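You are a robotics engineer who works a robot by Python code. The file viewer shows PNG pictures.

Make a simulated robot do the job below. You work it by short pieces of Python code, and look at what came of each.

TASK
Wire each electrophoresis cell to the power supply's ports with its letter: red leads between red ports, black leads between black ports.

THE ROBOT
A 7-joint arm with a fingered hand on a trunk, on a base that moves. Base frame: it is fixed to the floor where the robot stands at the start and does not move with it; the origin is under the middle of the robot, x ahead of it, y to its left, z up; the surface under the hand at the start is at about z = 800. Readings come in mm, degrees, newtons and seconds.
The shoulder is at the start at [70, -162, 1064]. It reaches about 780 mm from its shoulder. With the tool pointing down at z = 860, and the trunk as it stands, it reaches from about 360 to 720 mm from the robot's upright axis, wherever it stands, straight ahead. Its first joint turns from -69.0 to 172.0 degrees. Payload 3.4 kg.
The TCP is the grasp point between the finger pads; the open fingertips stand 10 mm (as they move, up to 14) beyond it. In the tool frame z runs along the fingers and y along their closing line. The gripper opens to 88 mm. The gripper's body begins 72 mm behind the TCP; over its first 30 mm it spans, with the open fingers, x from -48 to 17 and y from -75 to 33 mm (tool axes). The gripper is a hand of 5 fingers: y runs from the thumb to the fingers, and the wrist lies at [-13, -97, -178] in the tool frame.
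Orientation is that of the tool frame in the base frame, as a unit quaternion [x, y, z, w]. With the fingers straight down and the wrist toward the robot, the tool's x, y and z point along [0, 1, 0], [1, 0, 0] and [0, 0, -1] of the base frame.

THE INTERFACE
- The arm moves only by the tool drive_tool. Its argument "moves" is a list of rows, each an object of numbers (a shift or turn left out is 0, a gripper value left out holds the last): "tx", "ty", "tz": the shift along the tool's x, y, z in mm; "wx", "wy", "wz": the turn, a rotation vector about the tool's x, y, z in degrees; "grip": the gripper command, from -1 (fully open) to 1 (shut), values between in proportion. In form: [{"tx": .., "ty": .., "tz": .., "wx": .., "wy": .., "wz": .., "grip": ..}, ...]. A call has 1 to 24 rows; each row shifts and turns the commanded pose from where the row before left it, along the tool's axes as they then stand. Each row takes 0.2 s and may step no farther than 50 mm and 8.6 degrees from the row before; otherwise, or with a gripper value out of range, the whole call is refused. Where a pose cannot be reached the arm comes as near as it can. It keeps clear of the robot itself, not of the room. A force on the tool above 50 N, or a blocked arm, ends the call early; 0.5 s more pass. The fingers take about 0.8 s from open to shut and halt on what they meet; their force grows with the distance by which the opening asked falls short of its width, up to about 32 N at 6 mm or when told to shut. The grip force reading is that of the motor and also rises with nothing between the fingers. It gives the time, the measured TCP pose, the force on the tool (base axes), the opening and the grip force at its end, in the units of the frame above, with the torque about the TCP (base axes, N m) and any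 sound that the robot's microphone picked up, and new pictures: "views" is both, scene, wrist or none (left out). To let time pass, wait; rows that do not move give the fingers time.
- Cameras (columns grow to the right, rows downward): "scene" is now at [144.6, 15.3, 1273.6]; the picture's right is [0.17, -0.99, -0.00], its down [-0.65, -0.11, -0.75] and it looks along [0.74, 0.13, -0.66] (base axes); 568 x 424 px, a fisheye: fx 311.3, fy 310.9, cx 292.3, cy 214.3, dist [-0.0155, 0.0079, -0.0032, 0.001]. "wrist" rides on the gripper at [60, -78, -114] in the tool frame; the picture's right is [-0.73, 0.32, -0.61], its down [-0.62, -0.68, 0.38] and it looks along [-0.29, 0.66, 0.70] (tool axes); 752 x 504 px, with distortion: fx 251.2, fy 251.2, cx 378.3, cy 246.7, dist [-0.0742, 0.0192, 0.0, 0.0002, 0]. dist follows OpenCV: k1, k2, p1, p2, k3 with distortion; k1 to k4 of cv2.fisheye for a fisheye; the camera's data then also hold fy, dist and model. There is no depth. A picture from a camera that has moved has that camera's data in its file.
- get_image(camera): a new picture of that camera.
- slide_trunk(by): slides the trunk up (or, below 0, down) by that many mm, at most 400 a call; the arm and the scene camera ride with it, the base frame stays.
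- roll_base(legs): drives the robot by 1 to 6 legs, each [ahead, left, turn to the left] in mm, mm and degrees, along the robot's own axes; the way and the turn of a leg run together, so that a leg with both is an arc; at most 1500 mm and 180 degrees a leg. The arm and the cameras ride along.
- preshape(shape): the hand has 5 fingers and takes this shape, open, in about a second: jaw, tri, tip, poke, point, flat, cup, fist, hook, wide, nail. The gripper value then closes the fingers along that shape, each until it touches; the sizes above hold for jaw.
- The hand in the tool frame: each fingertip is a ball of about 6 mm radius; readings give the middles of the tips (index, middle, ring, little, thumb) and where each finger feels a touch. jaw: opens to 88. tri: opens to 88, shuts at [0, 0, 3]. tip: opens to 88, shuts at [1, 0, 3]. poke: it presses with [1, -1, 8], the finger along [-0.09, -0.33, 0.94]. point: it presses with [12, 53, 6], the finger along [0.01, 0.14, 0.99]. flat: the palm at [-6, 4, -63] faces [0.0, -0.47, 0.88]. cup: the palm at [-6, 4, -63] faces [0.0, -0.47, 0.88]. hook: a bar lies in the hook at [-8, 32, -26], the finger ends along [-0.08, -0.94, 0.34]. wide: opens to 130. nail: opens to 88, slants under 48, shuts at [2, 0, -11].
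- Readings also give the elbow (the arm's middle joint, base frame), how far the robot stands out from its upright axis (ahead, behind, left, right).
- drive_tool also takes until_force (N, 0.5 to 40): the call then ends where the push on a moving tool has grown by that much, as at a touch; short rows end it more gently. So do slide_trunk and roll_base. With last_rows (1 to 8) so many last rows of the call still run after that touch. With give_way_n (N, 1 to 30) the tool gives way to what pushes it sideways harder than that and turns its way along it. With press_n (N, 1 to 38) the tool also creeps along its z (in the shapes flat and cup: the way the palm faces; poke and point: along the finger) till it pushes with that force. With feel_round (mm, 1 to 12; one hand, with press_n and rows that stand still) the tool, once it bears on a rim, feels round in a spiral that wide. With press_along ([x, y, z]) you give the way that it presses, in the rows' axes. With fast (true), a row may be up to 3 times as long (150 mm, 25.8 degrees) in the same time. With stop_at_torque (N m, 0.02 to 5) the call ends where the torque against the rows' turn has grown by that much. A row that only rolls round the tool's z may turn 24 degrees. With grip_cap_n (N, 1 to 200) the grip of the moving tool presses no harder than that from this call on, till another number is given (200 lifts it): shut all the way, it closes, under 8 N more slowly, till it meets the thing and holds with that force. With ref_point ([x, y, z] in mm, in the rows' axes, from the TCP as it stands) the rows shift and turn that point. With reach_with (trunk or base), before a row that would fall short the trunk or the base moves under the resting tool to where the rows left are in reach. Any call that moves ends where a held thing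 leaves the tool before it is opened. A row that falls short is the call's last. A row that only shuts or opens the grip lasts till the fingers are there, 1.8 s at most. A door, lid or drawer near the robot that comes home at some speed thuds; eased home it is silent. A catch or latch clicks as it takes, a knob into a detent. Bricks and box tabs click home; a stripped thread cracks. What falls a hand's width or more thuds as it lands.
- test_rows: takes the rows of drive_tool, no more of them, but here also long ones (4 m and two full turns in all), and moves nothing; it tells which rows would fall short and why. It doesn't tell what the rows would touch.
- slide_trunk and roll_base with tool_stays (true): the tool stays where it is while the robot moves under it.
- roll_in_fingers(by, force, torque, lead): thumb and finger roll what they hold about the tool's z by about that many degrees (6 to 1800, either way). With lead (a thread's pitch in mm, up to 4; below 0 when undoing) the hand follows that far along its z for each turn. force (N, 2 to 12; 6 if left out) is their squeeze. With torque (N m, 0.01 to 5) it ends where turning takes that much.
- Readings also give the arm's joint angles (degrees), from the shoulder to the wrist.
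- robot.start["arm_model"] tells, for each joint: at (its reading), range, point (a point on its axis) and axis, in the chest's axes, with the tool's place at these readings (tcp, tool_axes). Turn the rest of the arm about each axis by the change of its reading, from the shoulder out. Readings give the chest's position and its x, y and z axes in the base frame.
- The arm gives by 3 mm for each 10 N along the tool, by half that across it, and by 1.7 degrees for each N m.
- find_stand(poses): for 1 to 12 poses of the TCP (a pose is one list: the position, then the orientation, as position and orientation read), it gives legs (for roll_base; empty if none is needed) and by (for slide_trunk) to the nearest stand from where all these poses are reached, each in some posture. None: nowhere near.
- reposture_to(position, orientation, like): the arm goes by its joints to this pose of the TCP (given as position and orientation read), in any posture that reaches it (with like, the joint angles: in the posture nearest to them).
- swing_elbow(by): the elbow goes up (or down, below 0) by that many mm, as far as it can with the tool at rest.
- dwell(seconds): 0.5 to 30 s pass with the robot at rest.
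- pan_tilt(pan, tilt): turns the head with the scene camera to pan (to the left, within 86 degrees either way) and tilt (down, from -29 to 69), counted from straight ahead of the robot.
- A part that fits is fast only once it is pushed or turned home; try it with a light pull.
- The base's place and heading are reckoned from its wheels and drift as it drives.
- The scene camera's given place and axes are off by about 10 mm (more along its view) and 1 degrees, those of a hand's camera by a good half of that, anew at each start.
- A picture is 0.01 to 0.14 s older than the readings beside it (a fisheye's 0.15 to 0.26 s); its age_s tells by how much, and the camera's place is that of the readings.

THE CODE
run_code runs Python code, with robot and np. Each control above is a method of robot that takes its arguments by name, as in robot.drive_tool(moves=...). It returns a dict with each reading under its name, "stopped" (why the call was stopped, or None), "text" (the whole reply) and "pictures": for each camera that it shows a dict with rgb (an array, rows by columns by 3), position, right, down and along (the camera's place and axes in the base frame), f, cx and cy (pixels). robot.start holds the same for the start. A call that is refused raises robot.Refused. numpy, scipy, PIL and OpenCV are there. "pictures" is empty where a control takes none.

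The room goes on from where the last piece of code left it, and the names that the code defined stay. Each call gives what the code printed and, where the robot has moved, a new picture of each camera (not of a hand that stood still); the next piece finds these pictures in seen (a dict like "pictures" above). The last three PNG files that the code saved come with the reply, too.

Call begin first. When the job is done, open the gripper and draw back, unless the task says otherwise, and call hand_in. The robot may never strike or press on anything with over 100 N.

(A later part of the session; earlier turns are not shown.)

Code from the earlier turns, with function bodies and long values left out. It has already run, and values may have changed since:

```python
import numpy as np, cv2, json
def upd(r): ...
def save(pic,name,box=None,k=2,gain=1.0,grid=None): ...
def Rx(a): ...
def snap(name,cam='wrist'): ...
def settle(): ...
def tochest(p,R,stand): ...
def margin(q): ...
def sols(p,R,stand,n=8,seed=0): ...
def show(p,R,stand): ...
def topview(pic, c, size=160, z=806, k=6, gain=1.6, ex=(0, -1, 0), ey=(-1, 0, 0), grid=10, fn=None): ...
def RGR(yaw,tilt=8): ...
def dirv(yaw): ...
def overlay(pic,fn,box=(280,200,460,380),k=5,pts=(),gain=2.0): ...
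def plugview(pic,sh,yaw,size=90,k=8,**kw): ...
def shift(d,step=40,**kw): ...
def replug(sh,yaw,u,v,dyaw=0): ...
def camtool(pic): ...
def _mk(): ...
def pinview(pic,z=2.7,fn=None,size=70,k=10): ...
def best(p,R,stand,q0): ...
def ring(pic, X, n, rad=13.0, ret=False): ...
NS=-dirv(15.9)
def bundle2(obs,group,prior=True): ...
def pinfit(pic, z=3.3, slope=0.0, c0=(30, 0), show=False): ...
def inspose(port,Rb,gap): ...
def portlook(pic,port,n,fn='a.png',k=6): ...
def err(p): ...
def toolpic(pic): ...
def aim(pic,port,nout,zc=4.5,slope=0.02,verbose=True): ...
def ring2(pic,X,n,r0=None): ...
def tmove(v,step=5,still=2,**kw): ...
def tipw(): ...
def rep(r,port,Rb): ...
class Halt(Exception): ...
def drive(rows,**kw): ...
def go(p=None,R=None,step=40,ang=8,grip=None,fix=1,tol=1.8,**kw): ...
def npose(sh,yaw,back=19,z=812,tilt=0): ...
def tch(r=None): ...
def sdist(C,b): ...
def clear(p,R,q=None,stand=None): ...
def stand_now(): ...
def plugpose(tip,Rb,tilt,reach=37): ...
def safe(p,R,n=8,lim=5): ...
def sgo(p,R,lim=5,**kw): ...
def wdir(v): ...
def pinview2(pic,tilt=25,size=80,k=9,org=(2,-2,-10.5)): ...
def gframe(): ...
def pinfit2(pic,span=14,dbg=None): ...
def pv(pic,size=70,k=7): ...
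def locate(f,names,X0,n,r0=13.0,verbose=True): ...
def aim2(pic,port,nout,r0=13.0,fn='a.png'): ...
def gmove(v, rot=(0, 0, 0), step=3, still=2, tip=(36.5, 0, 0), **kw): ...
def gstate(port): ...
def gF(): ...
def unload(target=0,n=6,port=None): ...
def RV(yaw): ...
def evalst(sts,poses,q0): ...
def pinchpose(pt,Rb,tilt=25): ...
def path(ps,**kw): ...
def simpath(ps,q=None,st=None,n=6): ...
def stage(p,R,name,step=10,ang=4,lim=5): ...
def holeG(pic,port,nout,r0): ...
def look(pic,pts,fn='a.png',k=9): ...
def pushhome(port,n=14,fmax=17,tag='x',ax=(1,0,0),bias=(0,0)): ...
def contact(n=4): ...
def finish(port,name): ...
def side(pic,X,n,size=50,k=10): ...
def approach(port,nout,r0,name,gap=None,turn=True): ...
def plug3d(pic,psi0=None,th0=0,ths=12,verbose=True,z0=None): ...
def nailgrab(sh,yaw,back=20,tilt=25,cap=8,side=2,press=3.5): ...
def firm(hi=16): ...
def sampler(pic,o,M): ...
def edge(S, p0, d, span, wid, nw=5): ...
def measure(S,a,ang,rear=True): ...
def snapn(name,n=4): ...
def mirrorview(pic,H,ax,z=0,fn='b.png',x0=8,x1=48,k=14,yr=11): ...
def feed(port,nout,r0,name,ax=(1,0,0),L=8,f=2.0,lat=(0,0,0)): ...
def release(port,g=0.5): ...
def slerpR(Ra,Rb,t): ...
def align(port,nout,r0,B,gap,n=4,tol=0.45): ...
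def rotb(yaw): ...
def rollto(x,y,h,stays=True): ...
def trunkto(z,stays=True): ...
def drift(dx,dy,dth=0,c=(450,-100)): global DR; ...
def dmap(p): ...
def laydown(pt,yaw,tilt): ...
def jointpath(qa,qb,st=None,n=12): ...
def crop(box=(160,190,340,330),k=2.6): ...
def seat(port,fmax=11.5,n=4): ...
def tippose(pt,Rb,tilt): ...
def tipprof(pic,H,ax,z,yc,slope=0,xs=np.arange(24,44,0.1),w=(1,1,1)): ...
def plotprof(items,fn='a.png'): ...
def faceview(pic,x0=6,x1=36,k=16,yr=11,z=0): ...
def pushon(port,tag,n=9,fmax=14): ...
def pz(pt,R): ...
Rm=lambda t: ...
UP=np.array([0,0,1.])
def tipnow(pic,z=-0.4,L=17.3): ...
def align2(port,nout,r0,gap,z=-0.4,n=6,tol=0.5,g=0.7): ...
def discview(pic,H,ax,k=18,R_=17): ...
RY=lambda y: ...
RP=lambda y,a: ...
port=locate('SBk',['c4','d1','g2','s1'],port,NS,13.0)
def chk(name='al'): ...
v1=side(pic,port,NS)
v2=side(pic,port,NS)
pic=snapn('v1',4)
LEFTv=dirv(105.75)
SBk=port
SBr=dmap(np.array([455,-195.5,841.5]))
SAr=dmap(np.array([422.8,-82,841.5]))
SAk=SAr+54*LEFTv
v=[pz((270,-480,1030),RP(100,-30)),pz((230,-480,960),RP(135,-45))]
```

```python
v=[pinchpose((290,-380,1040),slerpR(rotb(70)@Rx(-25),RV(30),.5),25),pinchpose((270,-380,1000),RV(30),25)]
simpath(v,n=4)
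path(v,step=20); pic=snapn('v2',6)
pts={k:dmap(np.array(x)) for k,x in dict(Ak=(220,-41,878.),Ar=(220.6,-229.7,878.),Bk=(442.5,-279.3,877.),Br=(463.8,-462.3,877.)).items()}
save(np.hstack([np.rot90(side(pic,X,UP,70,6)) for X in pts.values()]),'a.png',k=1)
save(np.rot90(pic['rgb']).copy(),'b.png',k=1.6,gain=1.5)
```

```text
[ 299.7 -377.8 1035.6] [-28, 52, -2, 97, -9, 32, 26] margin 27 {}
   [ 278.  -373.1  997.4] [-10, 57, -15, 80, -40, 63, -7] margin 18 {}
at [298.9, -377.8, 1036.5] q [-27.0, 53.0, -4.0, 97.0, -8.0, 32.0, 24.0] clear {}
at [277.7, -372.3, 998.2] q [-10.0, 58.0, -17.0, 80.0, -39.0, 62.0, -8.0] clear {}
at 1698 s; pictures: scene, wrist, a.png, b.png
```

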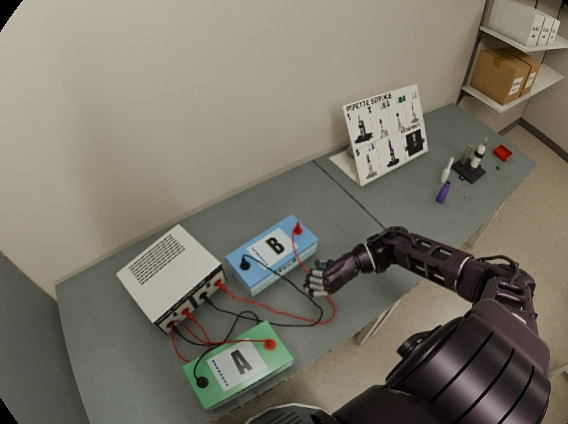

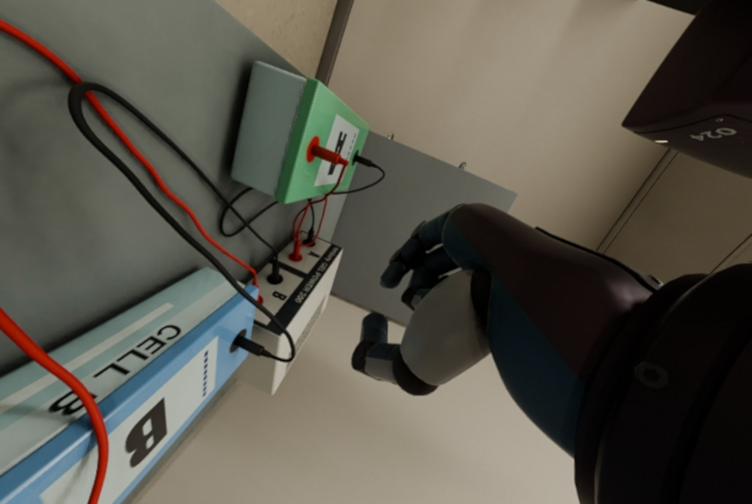

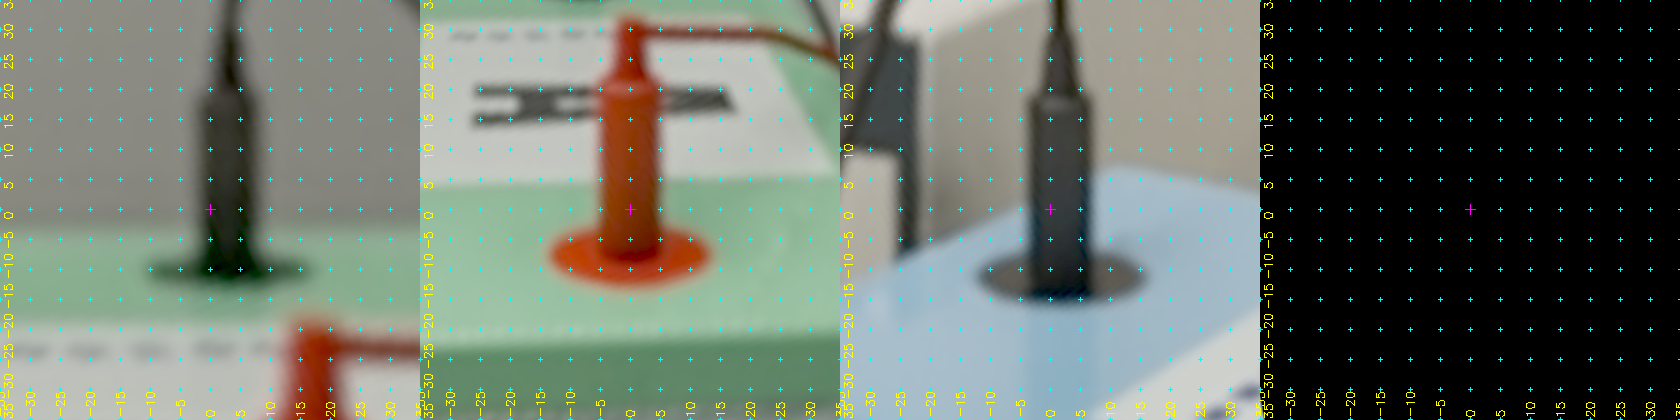

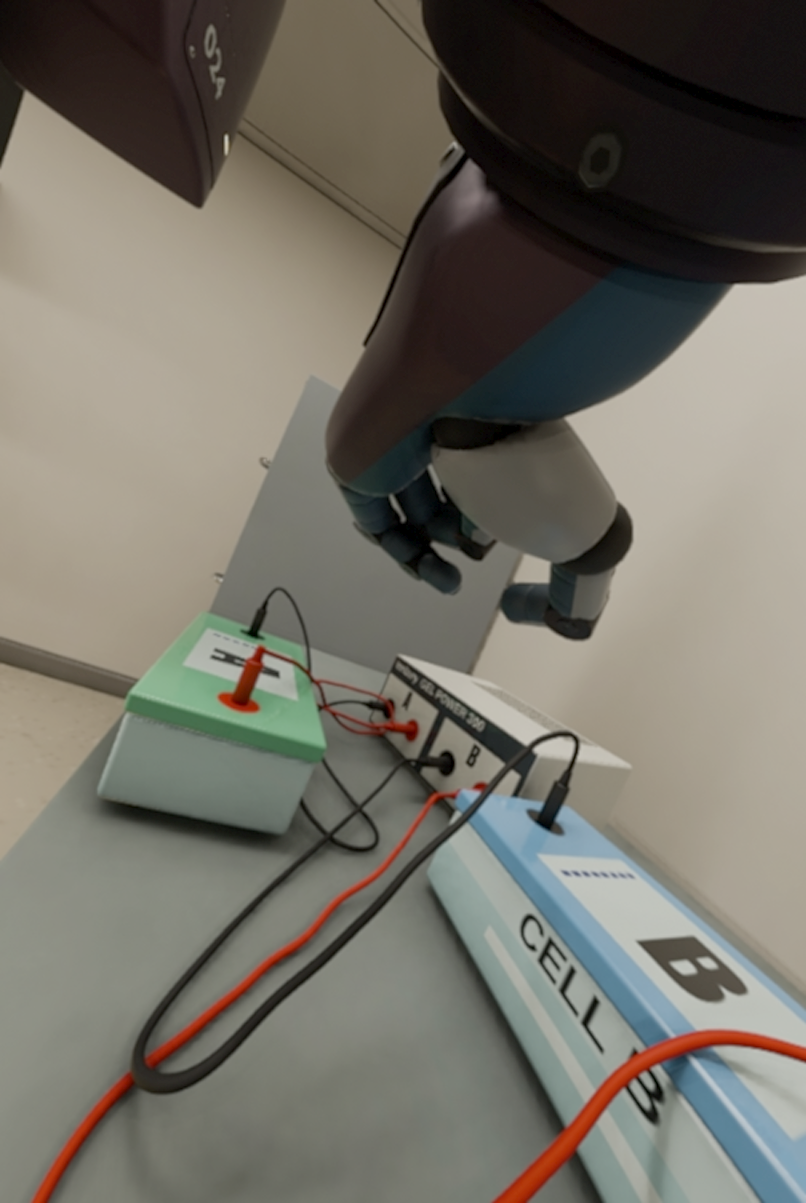

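```python
sgo(*pinchpose((300,-430,1000),RV(-10),25),step=20); pic=snapn('v3',6)
save(np.hstack([np.rot90(side(pic,pts[k],UP,70,7)) for k in ('Bk','Br')]),'a.png',k=1)
sgo(*pinchpose((290,-560,1130),RV(-10),25),step=25)
r=drive([{'grip':-1},{},{}],grip_cap_n=200); r=upd(robot.dwell(seconds=3)); print(r['text'])
r=upd(robot.pan_tilt(pan=-12,tilt=56)); sc=snap('fin','scene'); save(sc,'b.png',box=(130,130,430,400),k=4,gain=1.3)
```

```text
at [310.5, -430.0, 996.1] q [-26.0, 52.0, -3.0, 94.0, -31.0, 23.0, -4.0] clear {}
at [300.7, -560.4, 1126.9] q [-52.0, 67.0, 33.0, 90.0, -22.0, 40.0, 7.0] clear {}
clock: 1705.7
position: [300.7, -560.2, 1126.7]
orientation: [0.073, 0.841, -0.048, 0.535]
force: [0.4, 0.7, 0.1]
mean force: [0.04, 0.05, 0.17]
wrist_torque: [0.02, 0.0, 0.04]
width: 88.1
gripper_force: 0.0
shape: nail
fingertips: [[-0.4, 49.2, 1.7], [-7.1, -2.4, -40.4], [-20.1, -6.1, -45.5], [-30.4, -7.4, -51.7], [0.2, -49.2, 1.0]]
joint angles: [-51.8, 66.6, 32.9, 90.3, -22.3, 39.8, 7.2]
elbow: [-97.2, -543.2, 1317.7]
trunk travel left (down, up): [-886.0, 54.0]
robot x, y, heading: [-98.2, -94.0, 0.7]
stands out: [417.0, 261.0, 261.0, 585.0]
chest position: [-100.8, -97.6, 1398.2]
chest axes: [[1.0, 0.0034, 0.0004], [-0.0034, 1.0, 0.0027], [-0.0004, -0.0027, 1.0]]
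head pan, tilt: [-35.1, 50.0]
at 1707 s; pictures: scene, wrist, a.png, b.png
```

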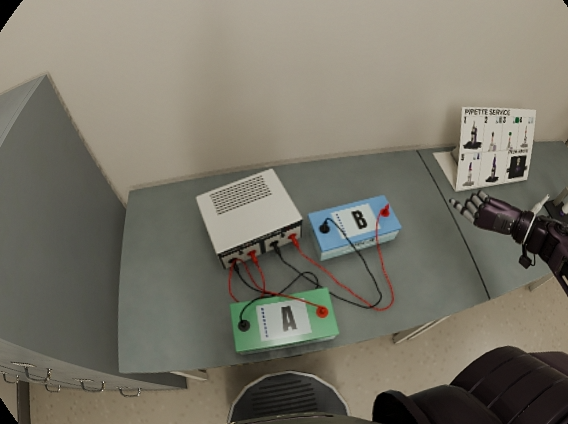

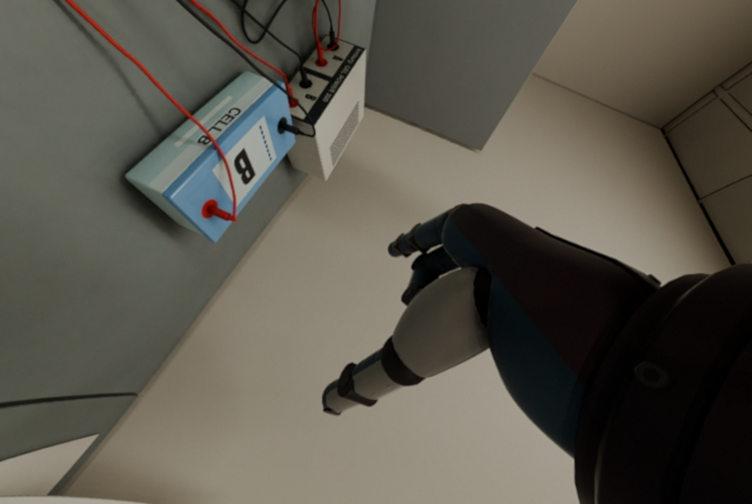

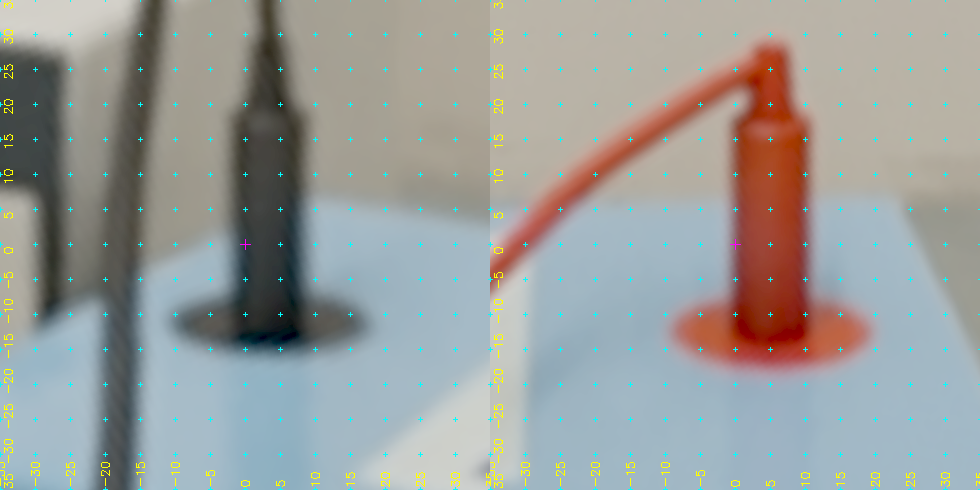

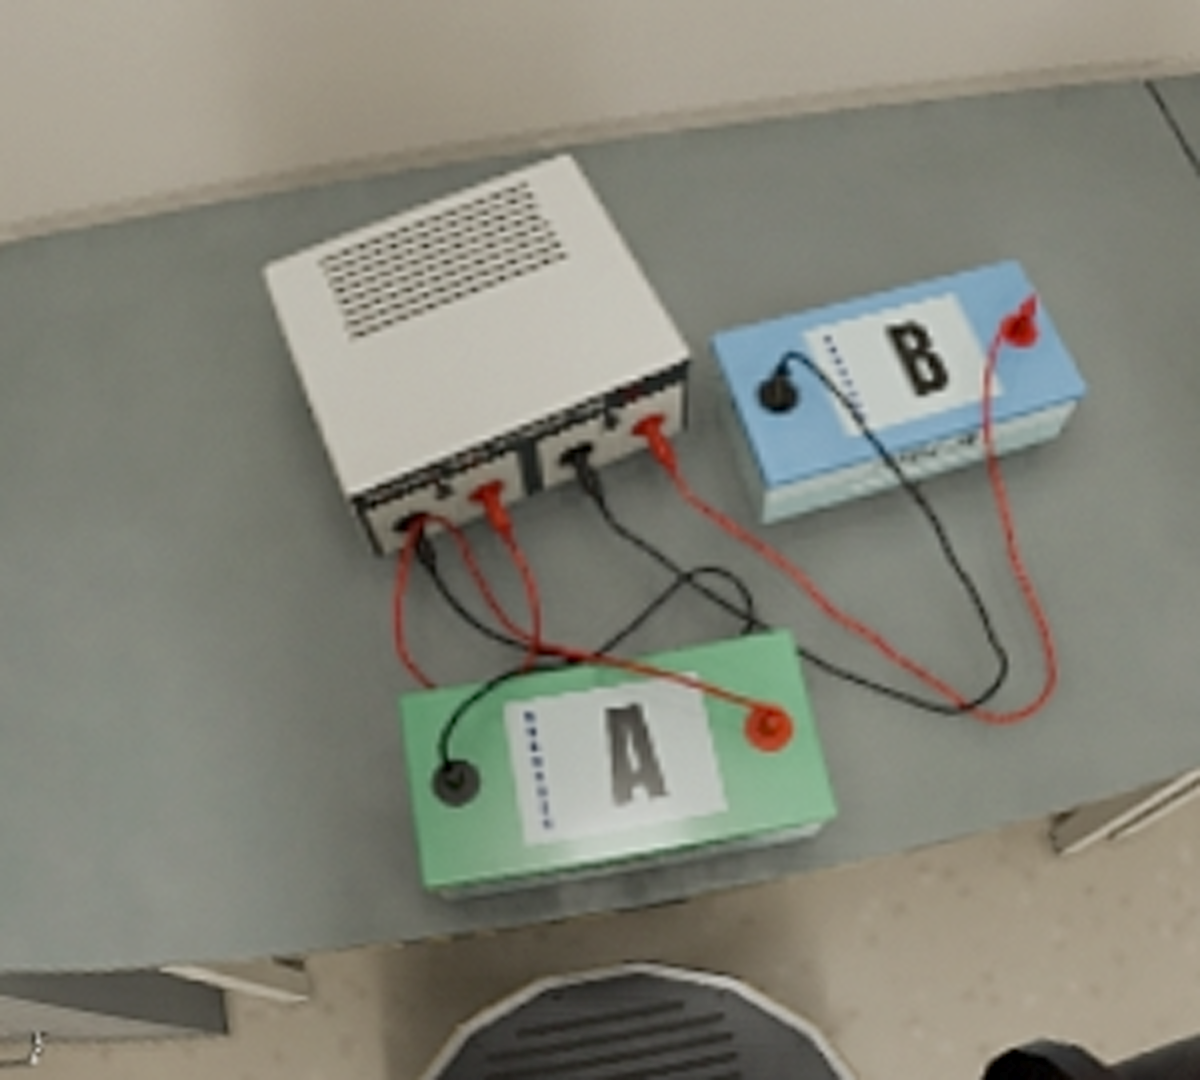

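Request:
hand_in()

```text
Handed in.
```

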